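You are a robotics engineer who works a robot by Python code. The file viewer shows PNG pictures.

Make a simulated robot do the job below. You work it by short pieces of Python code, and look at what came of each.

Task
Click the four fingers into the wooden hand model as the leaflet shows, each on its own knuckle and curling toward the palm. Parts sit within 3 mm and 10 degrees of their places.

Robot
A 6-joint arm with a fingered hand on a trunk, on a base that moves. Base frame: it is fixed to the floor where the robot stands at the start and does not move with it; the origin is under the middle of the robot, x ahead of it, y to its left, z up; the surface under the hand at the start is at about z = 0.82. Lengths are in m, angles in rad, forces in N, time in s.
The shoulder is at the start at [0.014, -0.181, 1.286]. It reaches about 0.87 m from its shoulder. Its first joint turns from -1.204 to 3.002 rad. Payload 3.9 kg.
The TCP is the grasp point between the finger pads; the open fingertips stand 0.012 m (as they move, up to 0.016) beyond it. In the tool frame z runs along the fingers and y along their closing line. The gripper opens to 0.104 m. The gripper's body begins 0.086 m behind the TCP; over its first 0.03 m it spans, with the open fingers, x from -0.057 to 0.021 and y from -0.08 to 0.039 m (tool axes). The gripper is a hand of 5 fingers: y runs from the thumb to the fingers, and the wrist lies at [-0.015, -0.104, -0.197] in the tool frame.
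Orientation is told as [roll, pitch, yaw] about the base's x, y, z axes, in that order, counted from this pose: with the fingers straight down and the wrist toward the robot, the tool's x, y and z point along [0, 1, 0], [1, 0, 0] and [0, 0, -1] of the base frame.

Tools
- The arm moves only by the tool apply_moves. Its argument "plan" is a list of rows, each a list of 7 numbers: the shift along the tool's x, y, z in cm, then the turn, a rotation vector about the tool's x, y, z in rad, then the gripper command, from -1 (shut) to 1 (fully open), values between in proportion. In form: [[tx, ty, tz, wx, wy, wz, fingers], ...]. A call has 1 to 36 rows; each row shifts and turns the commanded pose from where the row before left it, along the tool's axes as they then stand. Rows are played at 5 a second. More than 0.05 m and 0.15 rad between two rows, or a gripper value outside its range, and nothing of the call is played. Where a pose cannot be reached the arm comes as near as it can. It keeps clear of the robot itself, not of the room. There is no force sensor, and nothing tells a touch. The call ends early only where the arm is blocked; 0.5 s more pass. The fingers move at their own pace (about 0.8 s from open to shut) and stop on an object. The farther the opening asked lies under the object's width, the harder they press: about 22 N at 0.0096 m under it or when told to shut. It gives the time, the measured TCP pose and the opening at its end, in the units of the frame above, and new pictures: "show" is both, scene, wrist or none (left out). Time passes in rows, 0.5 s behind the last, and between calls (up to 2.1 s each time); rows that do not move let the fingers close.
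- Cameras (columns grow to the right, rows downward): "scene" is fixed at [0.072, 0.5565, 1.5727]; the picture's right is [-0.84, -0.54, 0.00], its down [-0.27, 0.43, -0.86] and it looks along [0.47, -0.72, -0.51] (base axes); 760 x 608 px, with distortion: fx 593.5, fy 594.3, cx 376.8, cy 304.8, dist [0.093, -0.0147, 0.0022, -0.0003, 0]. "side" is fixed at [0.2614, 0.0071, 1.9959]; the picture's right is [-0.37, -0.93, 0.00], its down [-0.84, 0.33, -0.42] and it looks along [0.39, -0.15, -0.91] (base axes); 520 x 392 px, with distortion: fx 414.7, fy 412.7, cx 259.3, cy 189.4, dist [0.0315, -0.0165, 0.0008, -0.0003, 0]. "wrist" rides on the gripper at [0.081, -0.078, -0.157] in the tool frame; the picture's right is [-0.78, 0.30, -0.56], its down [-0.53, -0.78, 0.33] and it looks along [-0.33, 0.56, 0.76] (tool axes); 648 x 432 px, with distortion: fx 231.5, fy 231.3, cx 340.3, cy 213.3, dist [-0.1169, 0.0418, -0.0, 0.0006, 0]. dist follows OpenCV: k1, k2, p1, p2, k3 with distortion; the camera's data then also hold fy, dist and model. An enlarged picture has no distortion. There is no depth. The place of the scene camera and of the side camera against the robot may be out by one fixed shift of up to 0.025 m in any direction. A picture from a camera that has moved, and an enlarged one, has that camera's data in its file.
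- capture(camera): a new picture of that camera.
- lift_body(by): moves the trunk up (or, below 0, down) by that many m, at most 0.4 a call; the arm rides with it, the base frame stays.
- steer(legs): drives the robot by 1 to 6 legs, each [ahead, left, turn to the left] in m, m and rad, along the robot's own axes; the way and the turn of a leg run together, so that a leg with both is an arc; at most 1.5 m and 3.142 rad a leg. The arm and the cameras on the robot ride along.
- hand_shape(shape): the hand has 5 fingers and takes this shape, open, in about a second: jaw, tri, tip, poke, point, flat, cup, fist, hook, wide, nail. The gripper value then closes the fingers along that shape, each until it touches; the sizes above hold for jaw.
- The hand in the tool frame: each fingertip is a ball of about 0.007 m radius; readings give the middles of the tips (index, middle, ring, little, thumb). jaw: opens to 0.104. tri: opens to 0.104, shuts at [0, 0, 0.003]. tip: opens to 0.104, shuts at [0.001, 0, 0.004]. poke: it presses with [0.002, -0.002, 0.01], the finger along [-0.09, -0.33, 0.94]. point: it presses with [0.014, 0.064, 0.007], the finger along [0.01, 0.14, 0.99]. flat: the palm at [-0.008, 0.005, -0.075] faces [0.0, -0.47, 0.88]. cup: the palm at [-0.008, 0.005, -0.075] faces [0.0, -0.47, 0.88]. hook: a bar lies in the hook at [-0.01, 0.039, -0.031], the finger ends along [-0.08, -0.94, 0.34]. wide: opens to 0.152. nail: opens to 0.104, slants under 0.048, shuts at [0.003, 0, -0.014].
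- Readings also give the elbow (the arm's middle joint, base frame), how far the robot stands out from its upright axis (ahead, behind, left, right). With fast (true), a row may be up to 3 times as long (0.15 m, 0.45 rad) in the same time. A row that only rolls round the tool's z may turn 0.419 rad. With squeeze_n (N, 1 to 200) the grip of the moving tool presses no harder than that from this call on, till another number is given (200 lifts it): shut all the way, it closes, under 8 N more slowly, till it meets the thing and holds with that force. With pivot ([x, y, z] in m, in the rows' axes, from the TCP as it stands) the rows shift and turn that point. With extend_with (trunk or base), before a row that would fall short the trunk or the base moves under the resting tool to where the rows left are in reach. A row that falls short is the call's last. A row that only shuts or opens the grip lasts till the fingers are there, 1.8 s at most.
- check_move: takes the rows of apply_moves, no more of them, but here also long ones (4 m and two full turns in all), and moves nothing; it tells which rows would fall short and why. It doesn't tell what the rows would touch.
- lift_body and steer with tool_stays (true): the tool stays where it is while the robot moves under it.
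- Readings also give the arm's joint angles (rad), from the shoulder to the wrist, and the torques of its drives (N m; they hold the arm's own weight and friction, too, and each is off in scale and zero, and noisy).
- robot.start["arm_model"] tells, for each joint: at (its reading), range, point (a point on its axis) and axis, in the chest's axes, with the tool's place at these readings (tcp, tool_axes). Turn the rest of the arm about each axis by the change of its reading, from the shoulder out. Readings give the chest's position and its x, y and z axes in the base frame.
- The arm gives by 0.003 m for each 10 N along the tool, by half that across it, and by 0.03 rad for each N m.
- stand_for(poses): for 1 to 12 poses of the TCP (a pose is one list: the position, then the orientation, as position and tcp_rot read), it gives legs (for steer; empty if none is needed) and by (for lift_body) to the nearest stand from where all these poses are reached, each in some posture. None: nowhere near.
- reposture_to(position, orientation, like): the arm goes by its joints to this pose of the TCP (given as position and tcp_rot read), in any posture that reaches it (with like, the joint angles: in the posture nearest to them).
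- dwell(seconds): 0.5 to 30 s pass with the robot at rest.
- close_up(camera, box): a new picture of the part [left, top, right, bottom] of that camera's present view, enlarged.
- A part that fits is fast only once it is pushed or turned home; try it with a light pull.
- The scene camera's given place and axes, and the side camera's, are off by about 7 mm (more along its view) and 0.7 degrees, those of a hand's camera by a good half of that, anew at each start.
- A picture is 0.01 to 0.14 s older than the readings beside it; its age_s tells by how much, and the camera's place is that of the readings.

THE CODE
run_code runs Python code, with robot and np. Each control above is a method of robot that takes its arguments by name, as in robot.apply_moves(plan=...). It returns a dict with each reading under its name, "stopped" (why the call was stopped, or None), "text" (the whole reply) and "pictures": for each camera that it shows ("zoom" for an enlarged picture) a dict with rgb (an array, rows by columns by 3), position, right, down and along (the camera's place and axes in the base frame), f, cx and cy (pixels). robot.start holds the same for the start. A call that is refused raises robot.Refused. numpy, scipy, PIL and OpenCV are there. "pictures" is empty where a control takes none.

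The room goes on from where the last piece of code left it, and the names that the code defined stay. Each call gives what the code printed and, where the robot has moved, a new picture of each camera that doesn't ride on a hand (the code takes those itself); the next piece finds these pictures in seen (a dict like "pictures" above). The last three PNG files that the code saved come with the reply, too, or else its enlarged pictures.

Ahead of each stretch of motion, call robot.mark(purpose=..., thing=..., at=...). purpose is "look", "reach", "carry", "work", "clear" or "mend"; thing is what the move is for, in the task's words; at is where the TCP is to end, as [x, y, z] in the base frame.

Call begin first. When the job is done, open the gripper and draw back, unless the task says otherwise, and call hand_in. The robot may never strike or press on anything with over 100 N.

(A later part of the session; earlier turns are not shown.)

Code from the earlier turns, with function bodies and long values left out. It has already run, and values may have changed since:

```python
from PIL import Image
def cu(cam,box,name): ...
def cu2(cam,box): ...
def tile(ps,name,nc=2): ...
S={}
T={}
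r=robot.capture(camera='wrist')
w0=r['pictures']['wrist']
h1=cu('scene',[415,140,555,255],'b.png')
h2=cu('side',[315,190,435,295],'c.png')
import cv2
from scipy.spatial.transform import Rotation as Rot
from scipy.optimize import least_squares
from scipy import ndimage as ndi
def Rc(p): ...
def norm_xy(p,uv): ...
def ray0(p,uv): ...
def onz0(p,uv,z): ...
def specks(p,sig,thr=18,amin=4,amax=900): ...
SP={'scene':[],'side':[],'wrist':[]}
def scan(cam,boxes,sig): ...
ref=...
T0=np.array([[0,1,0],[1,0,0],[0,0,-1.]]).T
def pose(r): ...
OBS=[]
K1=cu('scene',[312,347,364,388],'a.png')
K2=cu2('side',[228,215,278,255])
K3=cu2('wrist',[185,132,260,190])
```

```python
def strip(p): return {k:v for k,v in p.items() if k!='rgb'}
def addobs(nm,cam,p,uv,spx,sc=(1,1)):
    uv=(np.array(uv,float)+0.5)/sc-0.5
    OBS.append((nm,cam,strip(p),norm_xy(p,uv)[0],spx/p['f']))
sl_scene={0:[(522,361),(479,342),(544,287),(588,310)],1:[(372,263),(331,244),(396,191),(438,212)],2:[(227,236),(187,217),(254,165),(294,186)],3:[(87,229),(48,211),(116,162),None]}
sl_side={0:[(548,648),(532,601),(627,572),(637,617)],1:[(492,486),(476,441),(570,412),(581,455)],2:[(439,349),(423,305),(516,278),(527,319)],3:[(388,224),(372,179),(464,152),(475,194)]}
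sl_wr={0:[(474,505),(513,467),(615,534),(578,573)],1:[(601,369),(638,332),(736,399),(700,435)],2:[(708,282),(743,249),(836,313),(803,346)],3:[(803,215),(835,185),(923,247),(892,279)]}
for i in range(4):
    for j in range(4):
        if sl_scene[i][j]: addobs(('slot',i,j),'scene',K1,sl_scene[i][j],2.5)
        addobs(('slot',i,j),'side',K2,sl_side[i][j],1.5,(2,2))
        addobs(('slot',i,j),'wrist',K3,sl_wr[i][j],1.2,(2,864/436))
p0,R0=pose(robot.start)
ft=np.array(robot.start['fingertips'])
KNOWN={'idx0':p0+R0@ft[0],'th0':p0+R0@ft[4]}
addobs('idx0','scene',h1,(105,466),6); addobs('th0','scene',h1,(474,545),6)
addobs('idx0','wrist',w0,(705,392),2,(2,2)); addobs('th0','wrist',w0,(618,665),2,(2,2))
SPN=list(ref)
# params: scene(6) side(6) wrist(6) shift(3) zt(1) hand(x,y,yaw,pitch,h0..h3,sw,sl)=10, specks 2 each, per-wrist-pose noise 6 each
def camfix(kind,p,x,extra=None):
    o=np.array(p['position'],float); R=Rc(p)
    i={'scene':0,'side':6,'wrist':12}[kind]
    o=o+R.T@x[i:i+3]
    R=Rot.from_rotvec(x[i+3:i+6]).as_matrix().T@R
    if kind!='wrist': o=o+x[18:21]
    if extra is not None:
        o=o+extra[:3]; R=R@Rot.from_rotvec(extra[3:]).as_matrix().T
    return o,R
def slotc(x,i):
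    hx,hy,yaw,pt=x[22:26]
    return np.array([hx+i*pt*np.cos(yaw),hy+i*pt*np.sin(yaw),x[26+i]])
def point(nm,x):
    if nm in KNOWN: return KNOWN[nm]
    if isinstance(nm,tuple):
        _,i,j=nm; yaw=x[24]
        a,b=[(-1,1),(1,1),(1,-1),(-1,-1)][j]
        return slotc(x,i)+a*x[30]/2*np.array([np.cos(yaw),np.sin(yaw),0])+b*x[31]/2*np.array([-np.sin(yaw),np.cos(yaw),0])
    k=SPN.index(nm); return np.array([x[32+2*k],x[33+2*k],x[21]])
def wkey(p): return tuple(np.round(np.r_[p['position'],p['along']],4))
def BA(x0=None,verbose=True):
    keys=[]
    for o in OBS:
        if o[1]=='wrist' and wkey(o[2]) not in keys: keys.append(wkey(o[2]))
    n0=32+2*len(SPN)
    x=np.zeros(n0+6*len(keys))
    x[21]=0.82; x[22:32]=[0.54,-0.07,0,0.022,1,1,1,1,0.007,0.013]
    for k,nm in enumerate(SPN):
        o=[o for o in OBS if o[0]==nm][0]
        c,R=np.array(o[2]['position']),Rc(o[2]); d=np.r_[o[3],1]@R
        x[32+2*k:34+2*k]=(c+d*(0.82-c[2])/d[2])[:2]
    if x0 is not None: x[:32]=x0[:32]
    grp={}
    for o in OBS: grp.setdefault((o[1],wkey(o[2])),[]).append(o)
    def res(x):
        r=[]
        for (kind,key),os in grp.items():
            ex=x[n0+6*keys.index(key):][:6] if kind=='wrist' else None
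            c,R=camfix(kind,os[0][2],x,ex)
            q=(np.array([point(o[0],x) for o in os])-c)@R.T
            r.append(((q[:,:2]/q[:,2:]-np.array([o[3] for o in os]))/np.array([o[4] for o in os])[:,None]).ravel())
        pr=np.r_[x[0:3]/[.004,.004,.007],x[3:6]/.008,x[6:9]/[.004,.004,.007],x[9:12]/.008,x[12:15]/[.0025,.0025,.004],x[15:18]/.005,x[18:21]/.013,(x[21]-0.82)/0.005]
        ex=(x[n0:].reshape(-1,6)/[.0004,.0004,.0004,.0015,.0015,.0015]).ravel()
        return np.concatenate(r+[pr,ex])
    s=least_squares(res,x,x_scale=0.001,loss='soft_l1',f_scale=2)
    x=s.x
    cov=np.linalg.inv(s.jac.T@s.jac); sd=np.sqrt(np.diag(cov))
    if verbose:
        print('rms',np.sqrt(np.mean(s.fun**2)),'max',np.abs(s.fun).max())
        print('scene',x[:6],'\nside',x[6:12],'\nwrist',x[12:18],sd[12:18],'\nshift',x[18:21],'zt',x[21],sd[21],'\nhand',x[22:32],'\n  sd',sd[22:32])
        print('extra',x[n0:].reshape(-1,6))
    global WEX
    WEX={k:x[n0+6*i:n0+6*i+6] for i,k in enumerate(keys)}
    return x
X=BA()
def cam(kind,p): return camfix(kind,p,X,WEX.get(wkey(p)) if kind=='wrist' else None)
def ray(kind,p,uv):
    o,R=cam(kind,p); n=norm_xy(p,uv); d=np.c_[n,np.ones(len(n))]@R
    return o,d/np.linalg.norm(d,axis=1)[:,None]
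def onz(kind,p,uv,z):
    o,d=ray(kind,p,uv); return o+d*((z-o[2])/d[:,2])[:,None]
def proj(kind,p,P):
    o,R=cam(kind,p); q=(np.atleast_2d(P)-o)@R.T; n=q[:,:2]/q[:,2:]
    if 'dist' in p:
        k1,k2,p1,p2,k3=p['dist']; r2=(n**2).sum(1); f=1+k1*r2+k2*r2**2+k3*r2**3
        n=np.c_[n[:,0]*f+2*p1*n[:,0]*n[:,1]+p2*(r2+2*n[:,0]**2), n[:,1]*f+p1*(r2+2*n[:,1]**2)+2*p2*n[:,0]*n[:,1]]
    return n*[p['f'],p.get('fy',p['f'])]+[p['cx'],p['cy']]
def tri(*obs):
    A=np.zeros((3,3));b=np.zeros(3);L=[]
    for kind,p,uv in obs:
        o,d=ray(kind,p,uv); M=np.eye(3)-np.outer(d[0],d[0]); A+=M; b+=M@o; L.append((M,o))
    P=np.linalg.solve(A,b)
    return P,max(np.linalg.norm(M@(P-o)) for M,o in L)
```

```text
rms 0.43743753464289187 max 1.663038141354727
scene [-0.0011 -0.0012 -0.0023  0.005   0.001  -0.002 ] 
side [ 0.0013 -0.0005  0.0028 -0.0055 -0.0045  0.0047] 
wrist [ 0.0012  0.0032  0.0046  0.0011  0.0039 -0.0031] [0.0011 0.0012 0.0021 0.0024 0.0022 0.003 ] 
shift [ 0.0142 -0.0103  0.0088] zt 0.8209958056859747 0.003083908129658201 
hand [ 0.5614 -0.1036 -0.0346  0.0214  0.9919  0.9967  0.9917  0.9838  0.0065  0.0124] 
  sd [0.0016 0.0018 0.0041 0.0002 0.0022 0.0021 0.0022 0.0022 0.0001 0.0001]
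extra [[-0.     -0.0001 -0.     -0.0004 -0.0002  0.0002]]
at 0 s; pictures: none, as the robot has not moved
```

```python
fs={'A':dict(p1=((386,226),(268,178)),p2=((491,308),(283,245)),to=((190,156),(226,80)),ti=((156,201),(204,94))),
'B':dict(p1=((411,269),(271,196)),p2=((368,337),(227,231)),to=((455,179),(337,137)),ti=((409,180),(318,122))),
'C':dict(p1=((364,259),(257,186)),p2=((442,232),(306,193)),to=((231,354),(167,188)),ti=((268,379),(171,217))),
'D':dict(p1=((358,270),(255,184)),p2=((443,240),(315,190)),to=((229,358),(149,193)),ti=((265,382),(152,221)))}
FP={}
for k in fs:
    FP[k]={}
    for n,(a,b) in fs[k].items():
        P,e=tri(('scene',S[k],a),('side',T[k],b)); FP[k][n]=P
        print(k,n,P,round(e*1000,2))
    te=(FP[k]['to']+FP[k]['ti'])/2
    print('  tenon w',np.linalg.norm(FP[k]['to']-FP[k]['ti']),'te-p1',np.linalg.norm((FP[k]['p1']-te)[:2]),'p1-p2',np.linalg.norm((FP[k]['p1']-FP[k]['p2'])[:2]),
      'heading',np.degrees(np.arctan2(*(FP[k]['p1']-te)[1::-1])),np.degrees(np.arctan2(*(FP[k]['p2']-FP[k]['p1'])[1::-1])))
# rectified top views from side camera
def topview(kind,p,c,z,half=0.06,n=720,ang=0):
    g=np.linspace(-half,half,n); U,V=np.meshgrid(g,-g)
    ca,sa=np.cos(ang),np.sin(ang)
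    P=np.c_[c[0]+ca*U.ravel()-sa*V.ravel(),c[1]+sa*U.ravel()+ca*V.ravel(),np.full(n*n,z)]
    uv=proj(kind,p,P).reshape(n,n,2).astype(np.float32)
    return cv2.remap(p['rgb'],uv[...,0],uv[...,1],cv2.INTER_CUBIC)
ims=[]
for k in 'ABCD':
    te=(FP[k]['to']+FP[k]['ti'])/2; d=FP[k]['p1']-te; ang=np.arctan2(d[1],d[0])
    c=te+0.045*np.array([np.cos(ang),np.sin(ang),0])
    im=topview('side',T[k],c,X[21]+0.009,ang=ang)
    for i in range(0,720,60):
        im[i,:]=im[i,:]*0.8; im[:,i]=im[:,i]*0.8
    ims.append(im)
tile(ims,'a.png')
print('thumb tip',tri(('scene',c if False else cu2('scene',[285,340,405,470]),(552,202)),('side',T['H'],(905-520,712-392))))
```

```text
A p1 [0.647  0.1785 0.8373] 0.3
A p2 [0.6195 0.1803 0.8362] 0.07
A to [0.6931 0.1842 0.8314] 0.02
A ti [0.691  0.194  0.8307] 0.05
  tenon w 0.01000515209397241 te-p1 0.046270088762174075 p1-p2 0.027519300795656967 heading -166.8147909066152 176.3808207230721
B p1 [ 0.7451 -0.1158  0.8373] 0.06
B p2 [ 0.7378 -0.0931  0.8362] 0.27
B to [ 0.7625 -0.1517  0.8323] 0.4
B ti [ 0.7727 -0.1468  0.8308] 0.47
  tenon w 0.011425011478362428 te-p1 0.04031957115307777 p1-p2 0.023827256008337825 heading 123.99005042973896 107.68962293024099
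C p1 [ 0.4516 -0.1213  0.8376] 0.05
C p2 [ 0.4425 -0.1377  0.8364] 0.1
C to [ 0.4644 -0.0897  0.8307] 0.27
C ti [ 0.4538 -0.0869  0.8321] 0.05
  tenon w 0.011135567380322065 te-p1 0.03382211982195296 p1-p2 0.018804412283145153 heading -102.7696384893414 -119.03546605510958
D p1 [ 0.4717 -0.2851  0.8371] 0.33
D p2 [ 0.4607 -0.3062  0.8365] 0.07
D to [ 0.4843 -0.246   0.833 ] 0.0
D ti [ 0.4734 -0.2424  0.8337] 0.25
  tenon w 0.011472325745842843 te-p1 0.04156477692095856 p1-p2 0.023747344371059464 heading -99.86952110240156 -117.61563387729456
thumb tip (array([ 0.5113, -0.1293,  0.9671]), np.float64(0.0006362857157810695))
at 0 s; pictures: a.png
```

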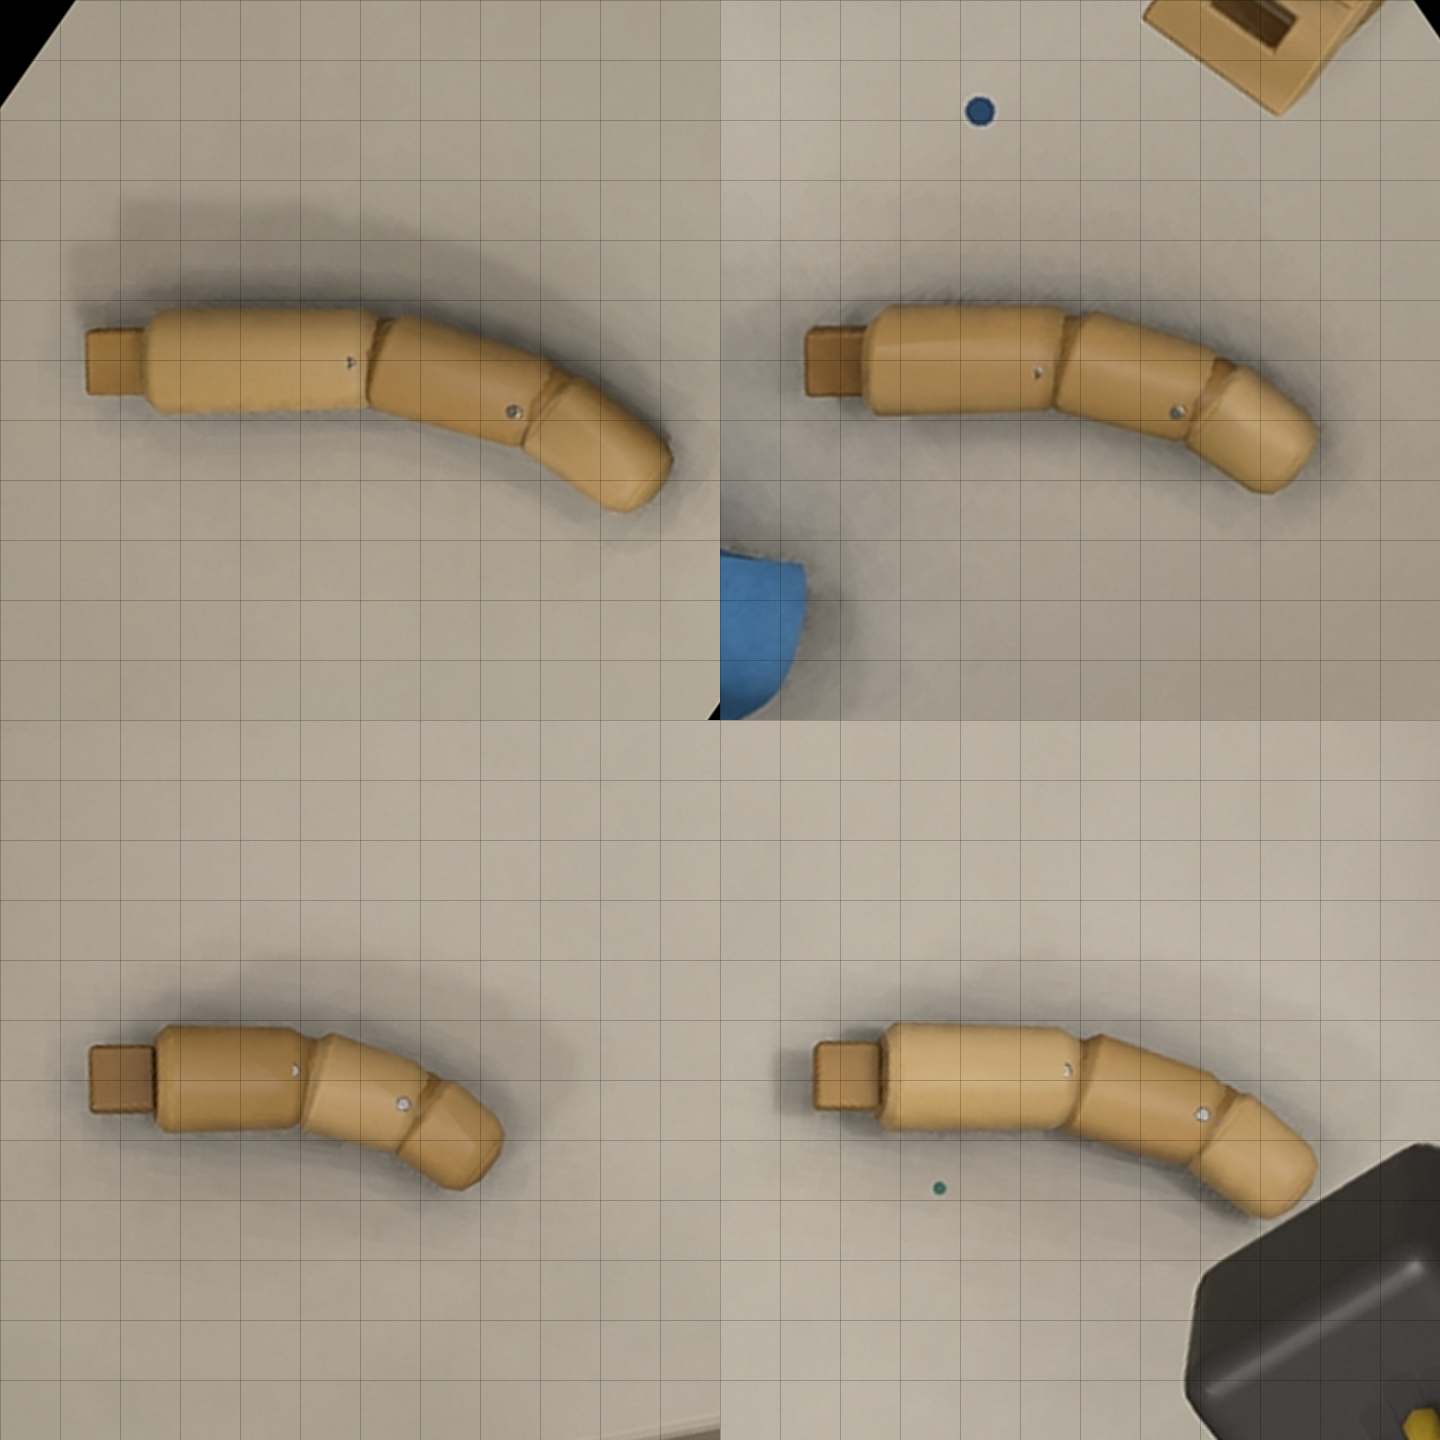

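```python
def zoom_at(kind,P,half,ar=None):
    base=robot.start['pictures'][kind] if kind!='wrist' else robot.capture(camera='wrist')['pictures']['wrist']
    uv=proj(kind,base,P)[0]; o,R=cam(kind,base); dist=((np.array(P)-o)@R.T)[2]
    h=half*base['f']/dist; H,W=base['rgb'].shape[:2]
    w=h*W/H
    box=[uv[0]-w,uv[1]-h,uv[0]+w,uv[1]+h]
    box=[int(max(0,box[0])),int(max(0,box[1])),int(min(W,box[2]+1)),int(min(H,box[3]+1))]
    return cu2(kind,box)
# leaflet plane
L=cu2('scene',[160,35,400,245]); L2=cu2('side',[195,0,400,145])
c1,_=tri(('scene',L,(296,594)),('side',L2,(86,371)))
c2,_=tri(('scene',L,(485,280)),('side',L2,(336,149)))
c3,_=tri(('scene',L,(612,236)),('side',L2,(490,106)))
c4,_=tri(('scene',L,(197,367)),('side',L2,(60,234)))
print(c1,c2,c3,c4)
ex=(c3-c4)/np.linalg.norm(c3-c4); ey=c4-c1; ey-=ex*(ey@ex); ey/=np.linalg.norm(ey)
Wd=np.linalg.norm(c3-c4); print(Wd)
def rect(x0,x1,y0,y1,s=9000):
    C=c4+ex*(x0+x1)/2+ey*(y0+y1)/2
    p=zoom_at('scene',C,max(x1-x0,y1-y0)*0.62)
    U,V=np.meshgrid(np.arange(x0,x1,1/s),np.arange(y1,y0,-1/s))
    P=c4+U.reshape(-1,1)*ex+V.reshape(-1,1)*ey
    uv=proj('scene',p,P).reshape(*U.shape,2).astype(np.float32)
    return cv2.remap(p['rgb'],uv[...,0],uv[...,1],cv2.INTER_CUBIC)
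q=Wd/4
tile([rect(q*i,q*(i+1),0,0.13,5500) for i in (1,2,3)],'a.png',3)
tile([rect(0,q,-0.13,0,6000),rect(q*1.2,q*2.3,-0.13,0,6000)],'b.png',2)
Z={}
for k in 'BD':
    c=(FP[k]['p1']*0.8+FP[k]['p2']*0.2)
    Z[k]=(zoom_at('scene',c,0.045),zoom_at('side',c,0.048),zoom_at('wrist',c,0.05))
tile([*Z['B'],*Z['D']],'c.png',3)
```

```text
[ 0.7702 -0.1204  1.1672] [ 0.8303 -0.3846  1.2844] [ 0.8249 -0.5323  1.2854] [ 0.8335 -0.1279  1.2883]
0.4044400520653601
at 0 s; pictures: a.png, b.png
```

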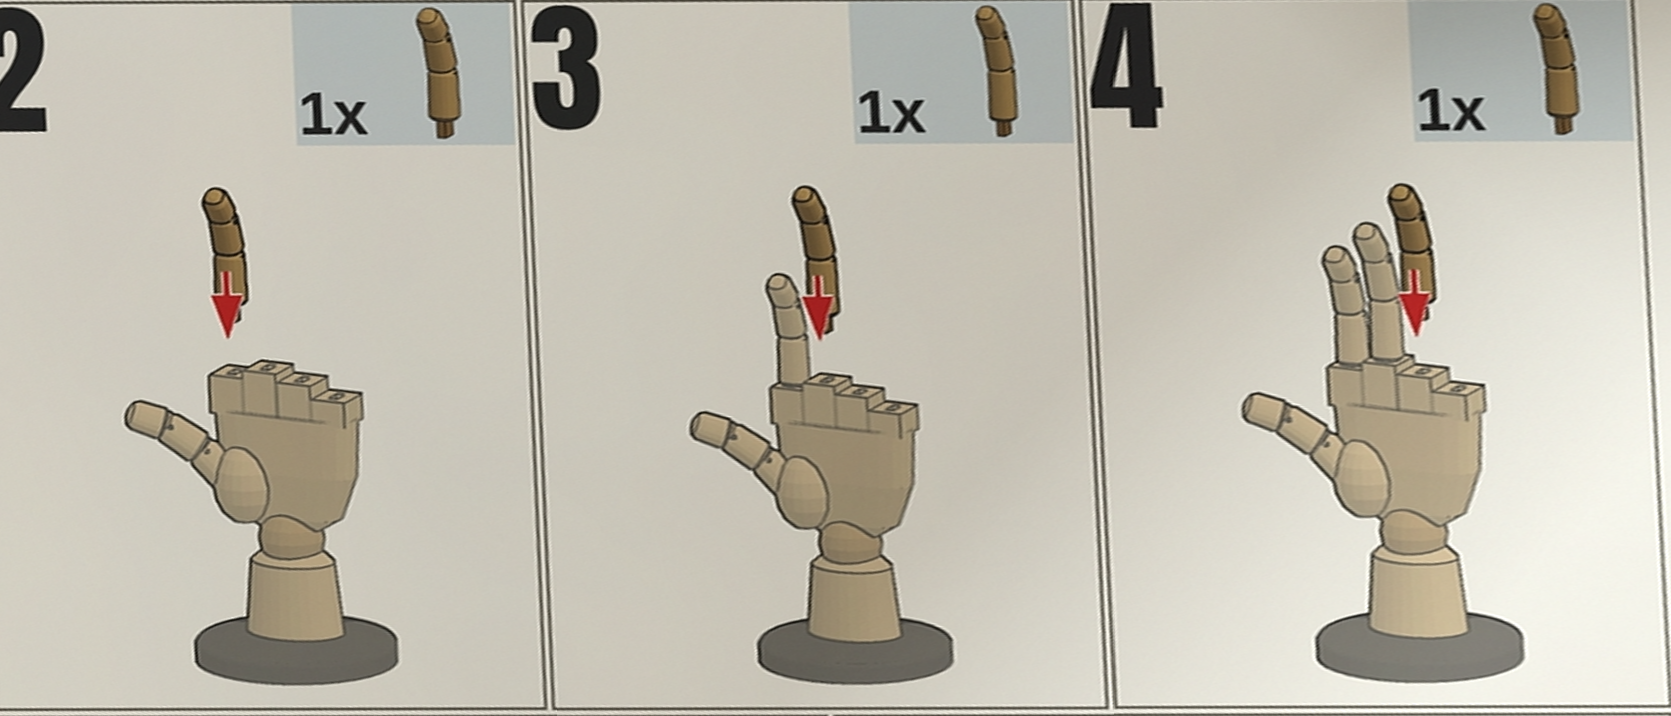

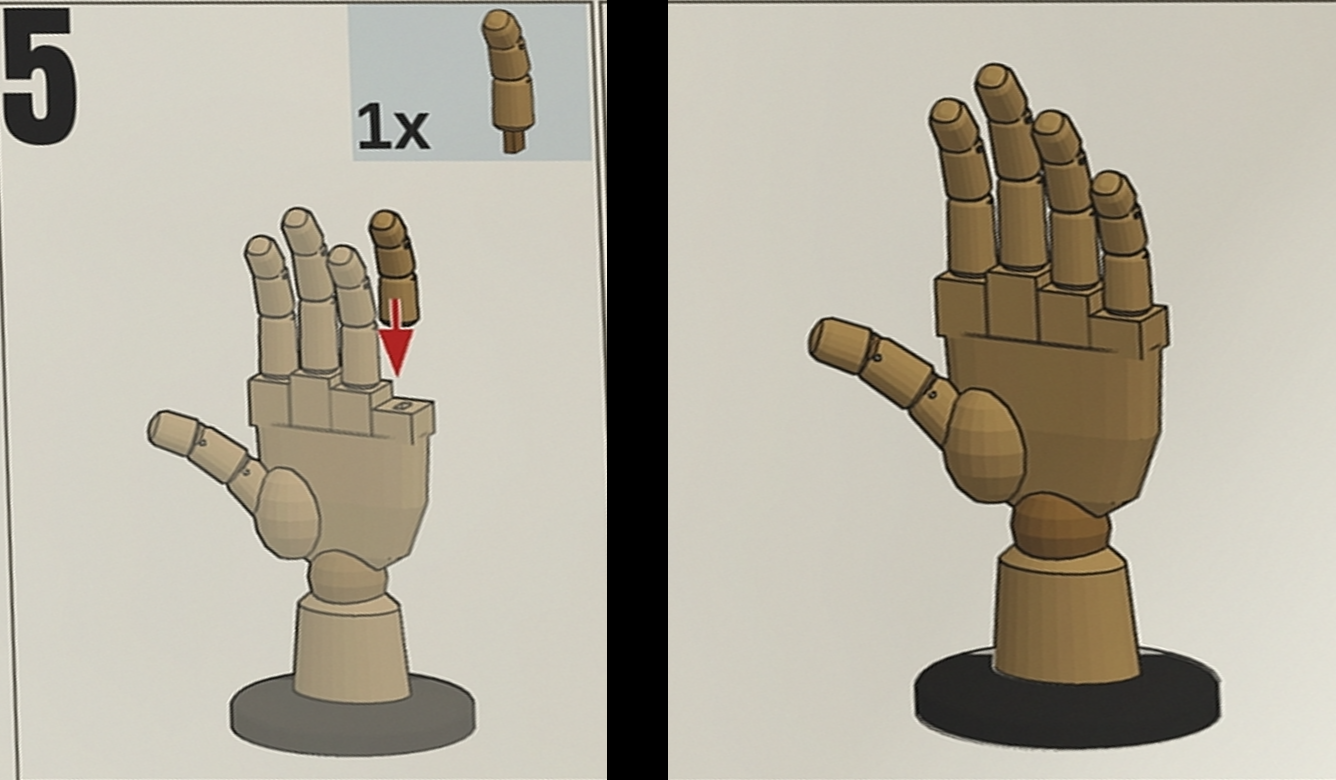

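View /workdir/runs/start0/c.png

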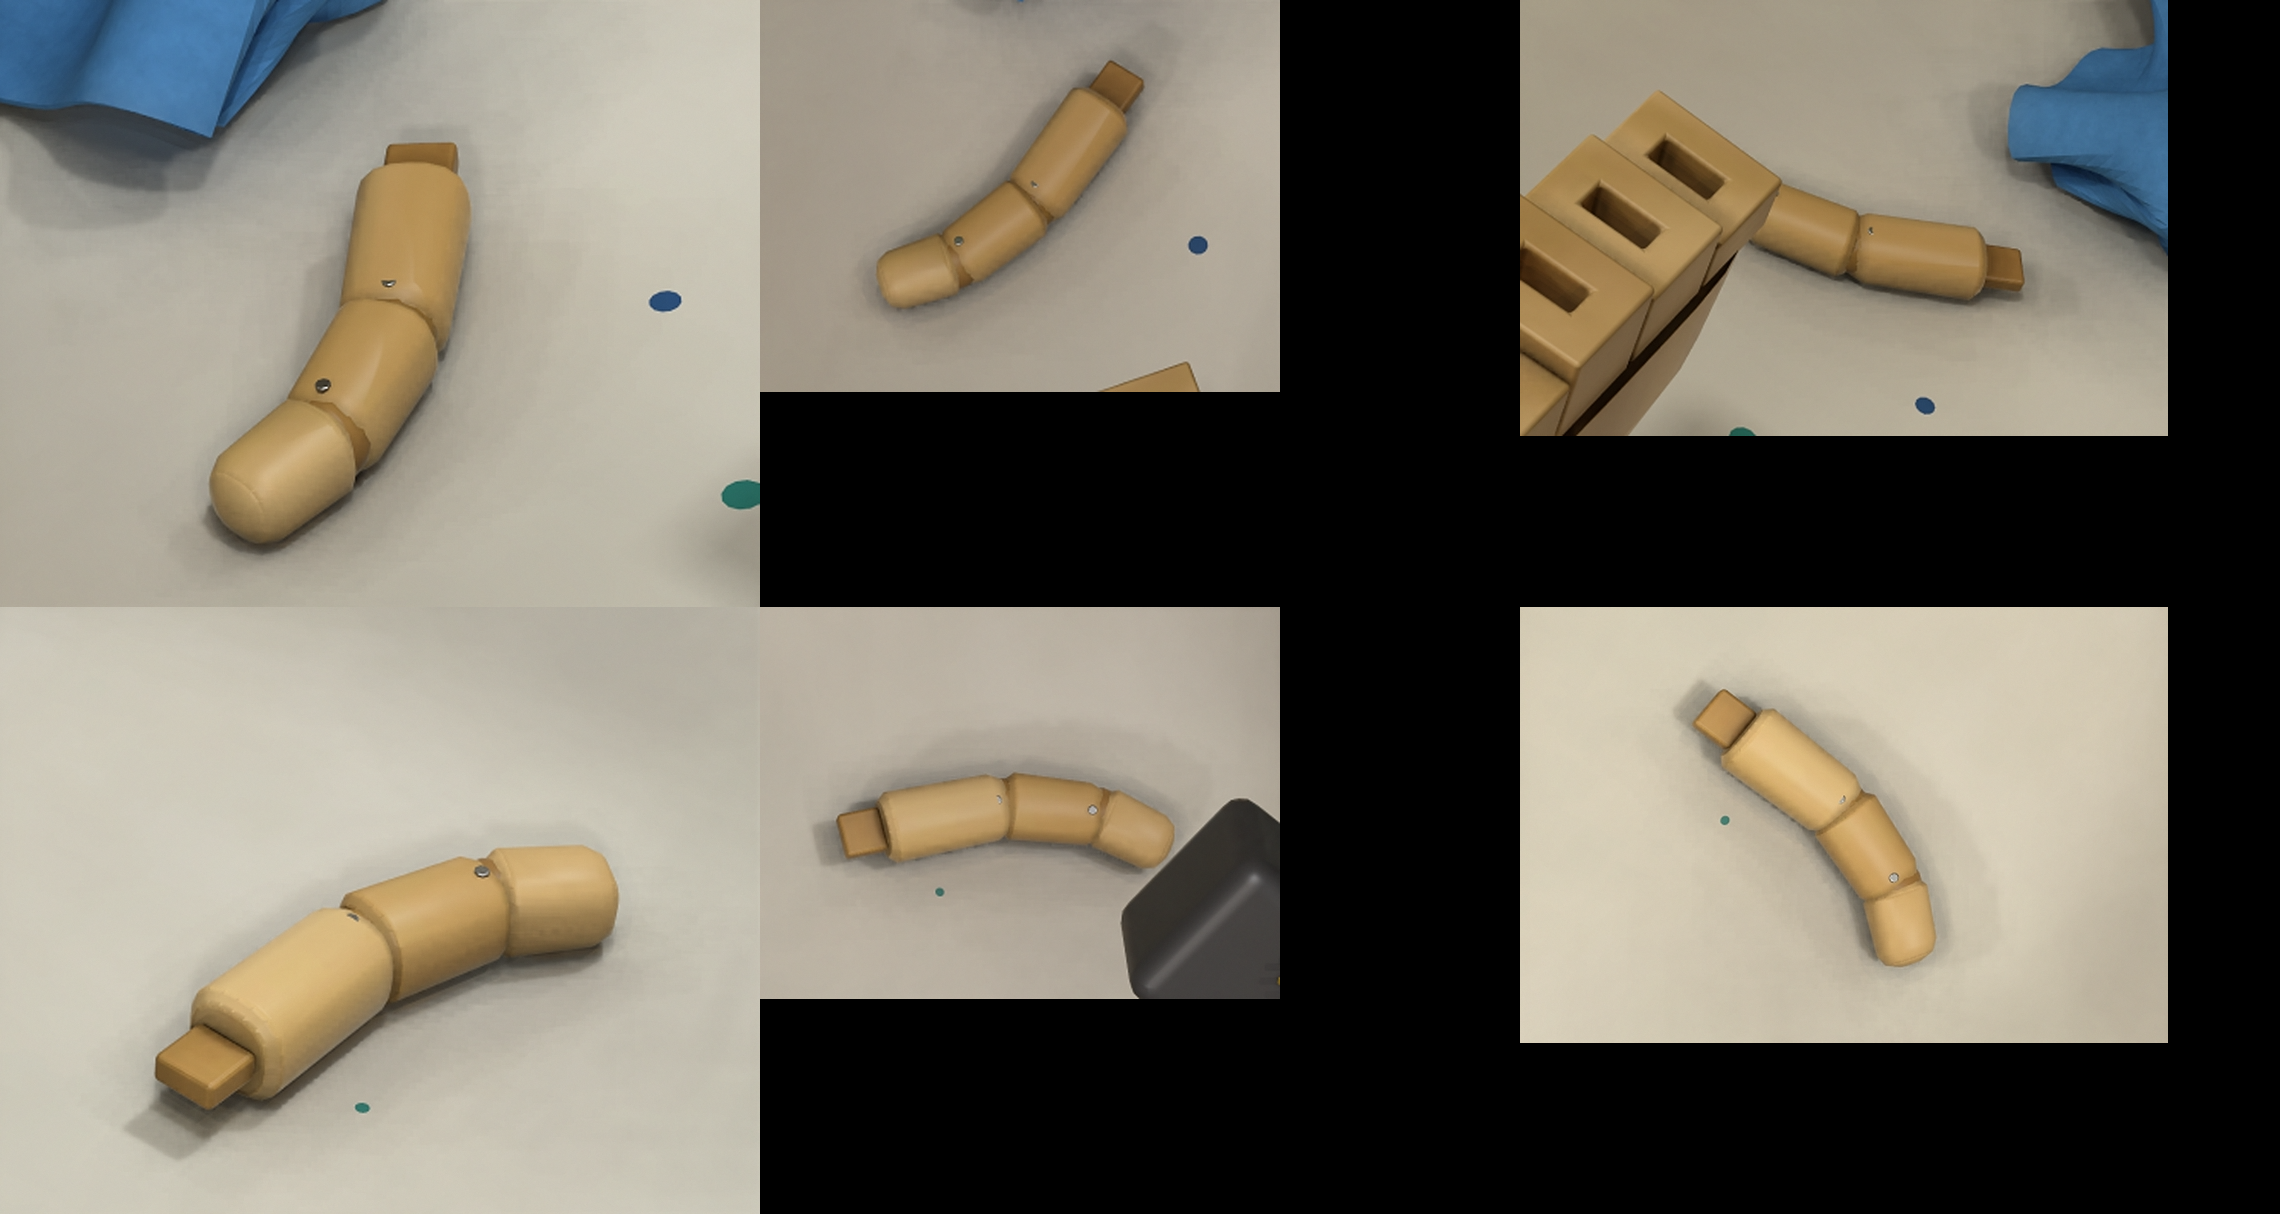

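```python
AM=robot.start['arm_model']
at=np.array(AM['at']); RNG=np.array(AM['range']); PT=np.array(AM['point']); AX=np.array(AM['axis'])
TA=np.array(AM['tool_axes']).T; TC=np.array(AM['tcp'])
JI=[0,1,3,4,5,6]
def chest(r): return np.array(r['chest position']),np.array(r['chest axes']).T
def fk(q,ch):
    R=np.eye(3); t=np.zeros(3); pts=[];axs=[]
    for j in JI:
        pts.append(R@PT[j]+t); a=AX[j]/np.linalg.norm(AX[j]); axs.append(R@a)
        Rj=Rot.from_rotvec(a*(q[j]-at[j])).as_matrix()
        t=t+R@(PT[j]-Rj@PT[j]); R=R@Rj
    cp,cR=ch
    return cp+cR@(R@TC+t), cR@R@TA, np.array(pts)@cR.T+cp, np.array(axs)@cR.T
def ik(p,R,ch,q0,it=40):
    q=np.array(q0,float)
    for _ in range(it):
        pp,RR,pts,axs=fk(q,ch)
        e=np.r_[p-pp,0.2*Rot.from_matrix(R@RR.T).as_rotvec()]
        if np.linalg.norm(e)<1e-5: break
        J=np.r_[np.cross(axs,pp-pts).T,0.2*axs.T]
        dq=np.linalg.solve(J.T@J+1e-5*np.eye(6),J.T@e)
        dq*=min(1,0.4/np.abs(dq).max())
        q[JI]+=dq; q=np.clip(q,RNG[:,0],RNG[:,1])
    return q,np.linalg.norm(e)
rng=np.random.default_rng(0)
def ikall(p,R,ch,n=25):
    out=[]
    for _ in range(n):
        q,e=ik(p,R,ch,rng.uniform(RNG[:,0],RNG[:,1]))
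        if e<1e-3 and not any(np.abs(q-o).max()<0.05 for o in out): out.append(q)
    return out
CH0=chest(robot.start); q0=np.array(robot.start['joint angles'])
pp,RR,pts,axs=fk(q0,CH0); print(pp,p0,'\n',pts,'\n',(pts[-2:]-p0)@R0, axs[-1]@R0)
def rpy(R): return Rot.from_matrix(R@T0.T).as_euler('xyz')
s0=robot.start['pictures']['scene']; d0=robot.start['pictures']['side']
print('shelf front left top',tri(('scene',s0,(19,356)),('side',d0,(59,196))))
print('shelf front right top',tri(('scene',s0,(394,181)),('side',d0,(394,96))))
print('table corner',onz('scene',s0,[(534,365),(362,600),(322,291),(140,400),(5,476)],X[21]))
print('table side',onz('side',d0,[(37,203),(66,391),(120,386),(395,240)],X[21]))
print('cloth',onz('scene',s0,[(264,391),(281,365),(162,373),(215,385)],X[21]+0.005))
ZT=X[21]
def frame_tab(k):
    hd=np.arctan2(*(FP[k]['p2']-FP[k]['p1'])[1::-1])+np.radians(17)
    u=np.array([np.cos(hd),np.sin(hd),0]); n=np.array([0,0,1.]); c=np.cross(u,n)
    return np.c_[u,c,-n]
def toolR(F,opt,th,al=0):
    u,c,n=F[:,0],F[:,1],-F[:,2]
    u=np.cos(al)*u+np.sin(al)*c
    z=-np.sin(th)*u-np.cos(th)*n; x=(np.cos(th)*u-np.sin(th)*n)*(1 if opt==1 else -1)
    return np.c_[x,np.cross(z,x),z]
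def frame_slot():
    yaw=X[24]; e1=np.array([np.cos(yaw),np.sin(yaw),0]); u=np.array([0,0,1.]); 
    return np.c_[u,np.cross(u,-e1),e1]
print(frame_slot())
for k,opt,th in [('B',1,0.2),('B',2,0),('A',1,0.2),('A',2,0),('D',2,0),('C',2,0)]:
    R=toolR(frame_tab(k),opt,th); p=FP[k]['p1']*[1,1,0]+[0,0,ZT+0.012]
    print(k,opt,rpy(R), robot.stand_for(poses=[[*p,*rpy(R)]])['text'])
    for q in ikall(p,R,CH0): print('    ',q)
for i,opt,th in [(0,1,0.2),(1,1,0.2),(0,2,0),(1,2,0),(3,2,0)]:
    R=toolR(frame_slot(),opt,th); p=slotc(X,i)+[0,0,0.03]
    print(i,opt,rpy(R),robot.stand_for(poses=[[*p,*rpy(R)]])['text'])
    for q in ikall(p,R,CH0): print('    ',q,fk(q,CH0)[2][2])
```

```text
[ 0.4366 -0.2587  1.2078] [ 0.4363 -0.2615  1.2083] 
 [[ 0.0141 -0.1127  1.2843]
 [ 0.0141 -0.1824  1.2843]
 [ 0.0695 -0.3689  1.5537]
 [ 0.154  -0.3411  1.5049]
 [ 0.3321 -0.2734  1.4051]
 [ 0.3652 -0.2734  1.3611]] 
 [[-0.0114 -0.104  -0.1969]
 [-0.0116 -0.071  -0.1529]] [-0.0037  0.6012  0.7991]
shelf front left top (array([0.7803, 0.2724, 1.16  ]), np.float64(0.0031596848534308055))
shelf front right top (array([ 0.7465, -0.5454,  1.1585]), np.float64(0.000980374249570376))
table corner [[ 0.3705 -0.5238  0.821 ]
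 [ 0.3803  0.1263  0.821 ]
 [ 0.958  -0.5373  0.821 ]
 [ 0.9862  0.0132  0.821 ]
 [ 1.0089  0.2562  0.821 ]]
table side [[ 0.9883  0.4539  0.821 ]
 [ 0.4346  0.4687  0.821 ]
 [ 0.3944  0.339   0.821 ]
 [ 0.4758 -0.5069  0.821 ]]
cloth [[ 0.7951 -0.133   0.826 ]
 [ 0.825  -0.2191  0.826 ]
 [ 1.0153 -0.0646  0.826 ]
 [ 0.8925 -0.0943  0.826 ]]
[[ 0.     -0.0346  0.9994]
 [ 0.     -0.9994 -0.0346]
 [ 1.      0.      0.    ]]
B 1 [-0.2     0.      0.6054] legs: [[0.075, 0.0, 0.0]]
by: -0.2
B 2 [ 0.      0.     -2.5361] legs: [[0.15, 0.0, 0.0], [0.0, 0.0, 0.524]]
by: -0.3
A 1 [-0.2     0.      1.8043] legs: [[0.15, 0.15, 0.0]]
by: -0.1
A 2 [ 0.      0.     -1.3373] legs: [[0.075, 0.3, 0.0], [0.0, 0.0, 0.262]]
by: -0.1
D 2 [ 0.      0.     -0.1853] legs: []
by: 0.0
     [ 0.0904  0.1278  0.      1.802  -0.0029 -1.2449  0.2173]
     [ 0.0943  0.5295  0.      1.7228 -2.7728  1.1586 -2.8598]
C 2 [ 0.      0.     -0.2101] legs: [[-0.075, 0.075, 0.0]]
by: 0.0
0 1 [ 1.3708  0.     -1.6054] legs: [[0.0, 0.15, 0.0]]
by: 0.0
1 1 [ 1.3708  0.     -1.6054] legs: [[0.0, 0.15, 0.0]]
by: 0.0
0 2 [-1.5708  0.      1.5362] legs: []
by: 0.0
     [ 0.0594 -0.0736  0.      2.0501  0.9047 -0.8102 -2.3804] [ 0.059  -0.158   0.9559]
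     [ 0.083   0.0989  0.      1.6653 -1.7032  0.621   0.2831] [ 0.0667 -0.2151  0.9578]
1 2 [-1.5708  0.      1.5362] legs: []
by: 0.0
     [ 0.1253 -0.0663  0.      1.987   0.903  -0.8061 -2.3711] [ 0.0805 -0.1605  0.9594]
     [ 0.1493  0.0957  0.      1.6011 -1.7072  0.6278  0.2846] [ 0.0882 -0.214   0.9619]
3 2 [-1.5708  0.      1.5362] legs: []
by: 0.0
     [ 0.2665  0.0684  0.      1.4018 -1.6207  0.6278  0.1434] [ 0.1256 -0.205   0.9721]
     [ 0.239  -0.04    0.      1.804   0.9741 -0.7537 -2.4389] [ 0.1171 -0.1692  0.9686]
at 0 s; pictures: scene, side
```

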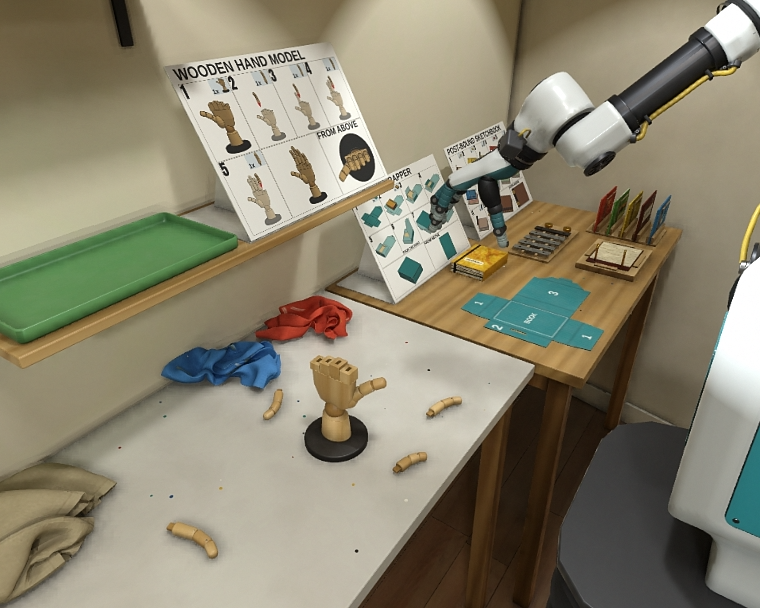

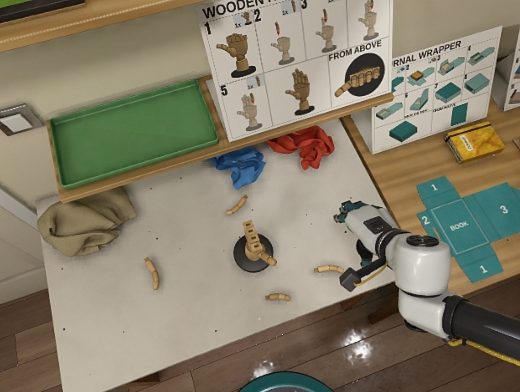

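```python
from PIL import ImageDraw
def draw(kind,p,lines=(),pts=(),balls=(),sc=1,col=(255,0,0)):
    im=Image.fromarray(p['rgb']); 
    if sc!=1: im=im.resize((int(im.width*sc),int(im.height*sc)),Image.LANCZOS)
    d=ImageDraw.Draw(im); o,R=cam(kind,p)
    for L in lines:
        uv=(proj(kind,p,np.array(L))+0.5)*sc-0.5; d.line([tuple(a) for a in uv],fill=col,width=1)
    for P in pts:
        u,v=(proj(kind,p,P)[0]+0.5)*sc-0.5; d.ellipse([u-2,v-2,u+2,v+2],outline=(0,255,255))
    for P,r in balls:
        u,v=(proj(kind,p,P)[0]+0.5)*sc-0.5; rr=r*p['f']*sc/((P-o)@R.T)[2]; d.ellipse([u-rr,v-rr,u+rr,v+rr],outline=(255,255,0))
    return np.array(im)
g1=cu2('scene',[415,50,675,258]); g2=cu2('side',[320,190,520,340])
pp,RR,pts,axs=fk(q0,CH0); pts=pts+(p0-pp)
W=lambda t:p0+R0@np.array(t)
balls=[(pts[4],0.06),(pts[5],0.04),(W([0.081,-0.078,-0.157]),0.02),(pts[3],0.045)]+[(W(t),0.007) for t in ft]
lines=[pts[2:],[W([0,0,0]),W([0,0,-0.075])],[W([0,-0.05,0]),W([0,0.05,0])],[W([-0.05,0,0]),W([0.05,0,0])]]
Image.fromarray(draw('scene',g1,lines,balls=balls,sc=1.8)).save('a.png')
Image.fromarray(draw('side',g2,lines,balls=balls,sc=2.4)).save('b.png')
```

```text
at 0 s; pictures: a.png, b.png
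```

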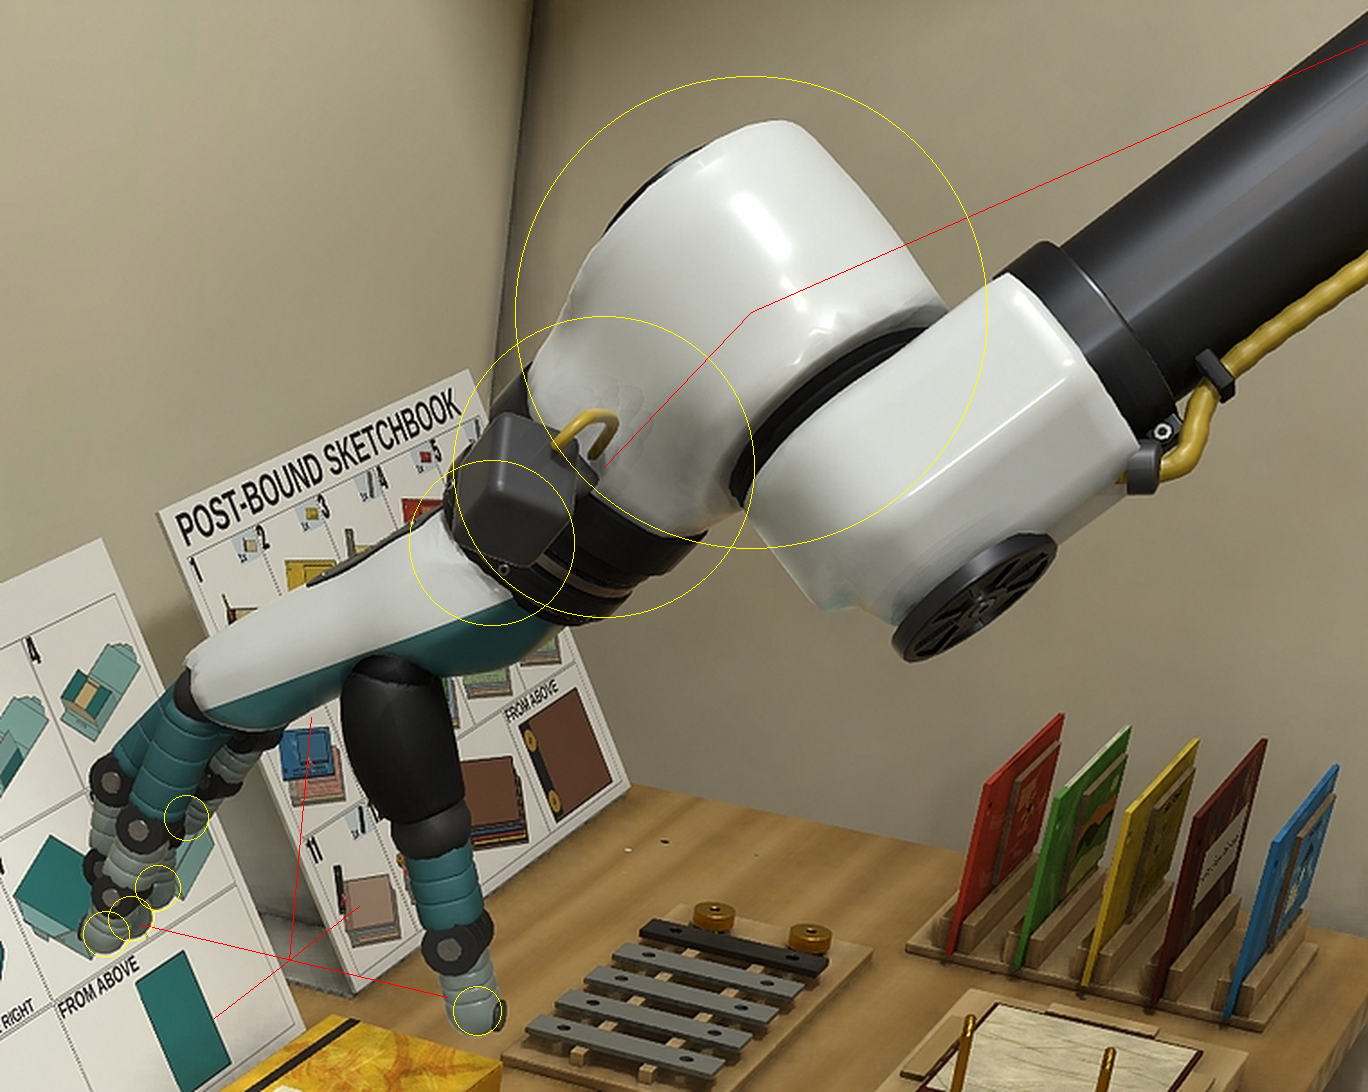

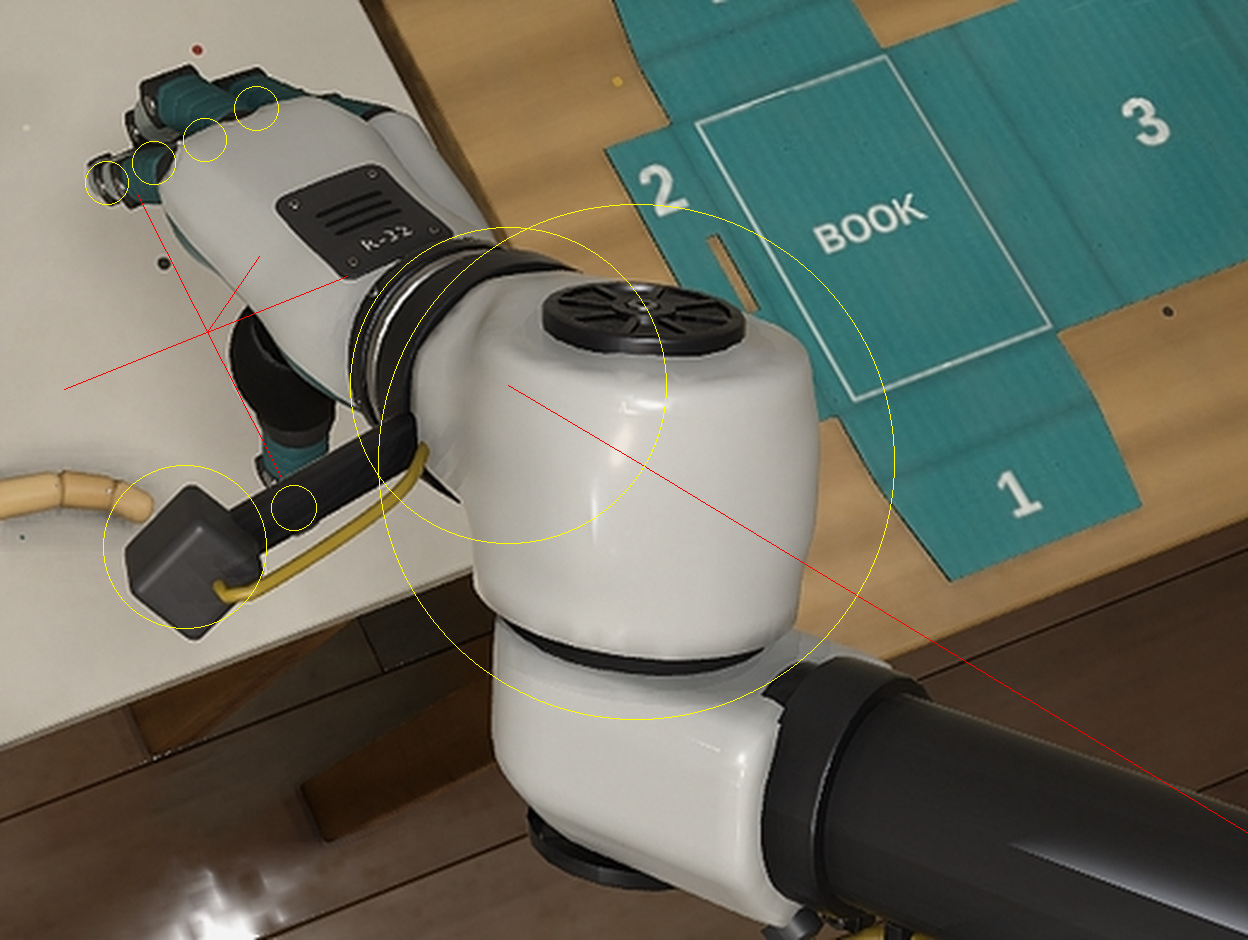

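```python
robot.mark(purpose='reach',thing='index finger',at=[0.744,-0.11,0.835])
r=robot.hand_shape(shape='tri'); print(r['text'])
LAST=r
p1_,R1_=pose(r); ft_tri=np.array(r['fingertips'])
g3=cu2('scene',[420,150,545,255]); g4=cu2('wrist',[270,130,560,360])
W=lambda t:p1_+R1_@np.array(t)
balls=[(W(t),0.007) for t in ft_tri]
Image.fromarray(draw('scene',g3,balls=balls,sc=1.5)).save('a.png')
Image.fromarray(draw('wrist',g4,balls=balls,sc=1.8)).save('b.png')
```

```text
time: 0.9
position: [0.435, -0.2613, 1.2058]
tcp_rot: [0.002, -0.001, 0.001]
width: 0.1022
shape: tri
fingertips: [[0.0085, 0.0585, 0.003], [-0.009, 0.0591, 0.004], [-0.0258, -0.0075, -0.0499], [-0.0367, -0.0077, -0.0555], [0.0003, -0.0597, 0.0017]]
joint angles: [-0.079, 2.541, 0.0, 2.379, 1.419, -0.438, 1.306]
joint torques: [8.49, 5.29, -0.64, -6.19, -0.46, 0.3, 0.08]
elbow: [0.0681, -0.3651, 1.5518]
trunk travel left (down, up): [-0.388, 0.069]
robot x, y, heading: [0.0024, 0.001, -0.003]
stands out: [0.512, 0.284, 0.284, 0.448]
chest position: [-0.0257, -0.0049, 1.2838]
chest axes: [[0.9999, 0.0, -0.0139], [0.0, 1.0, 0.0029], [0.0139, -0.0029, 0.9999]]
at 1 s; pictures: scene, side, a.png, b.png
```

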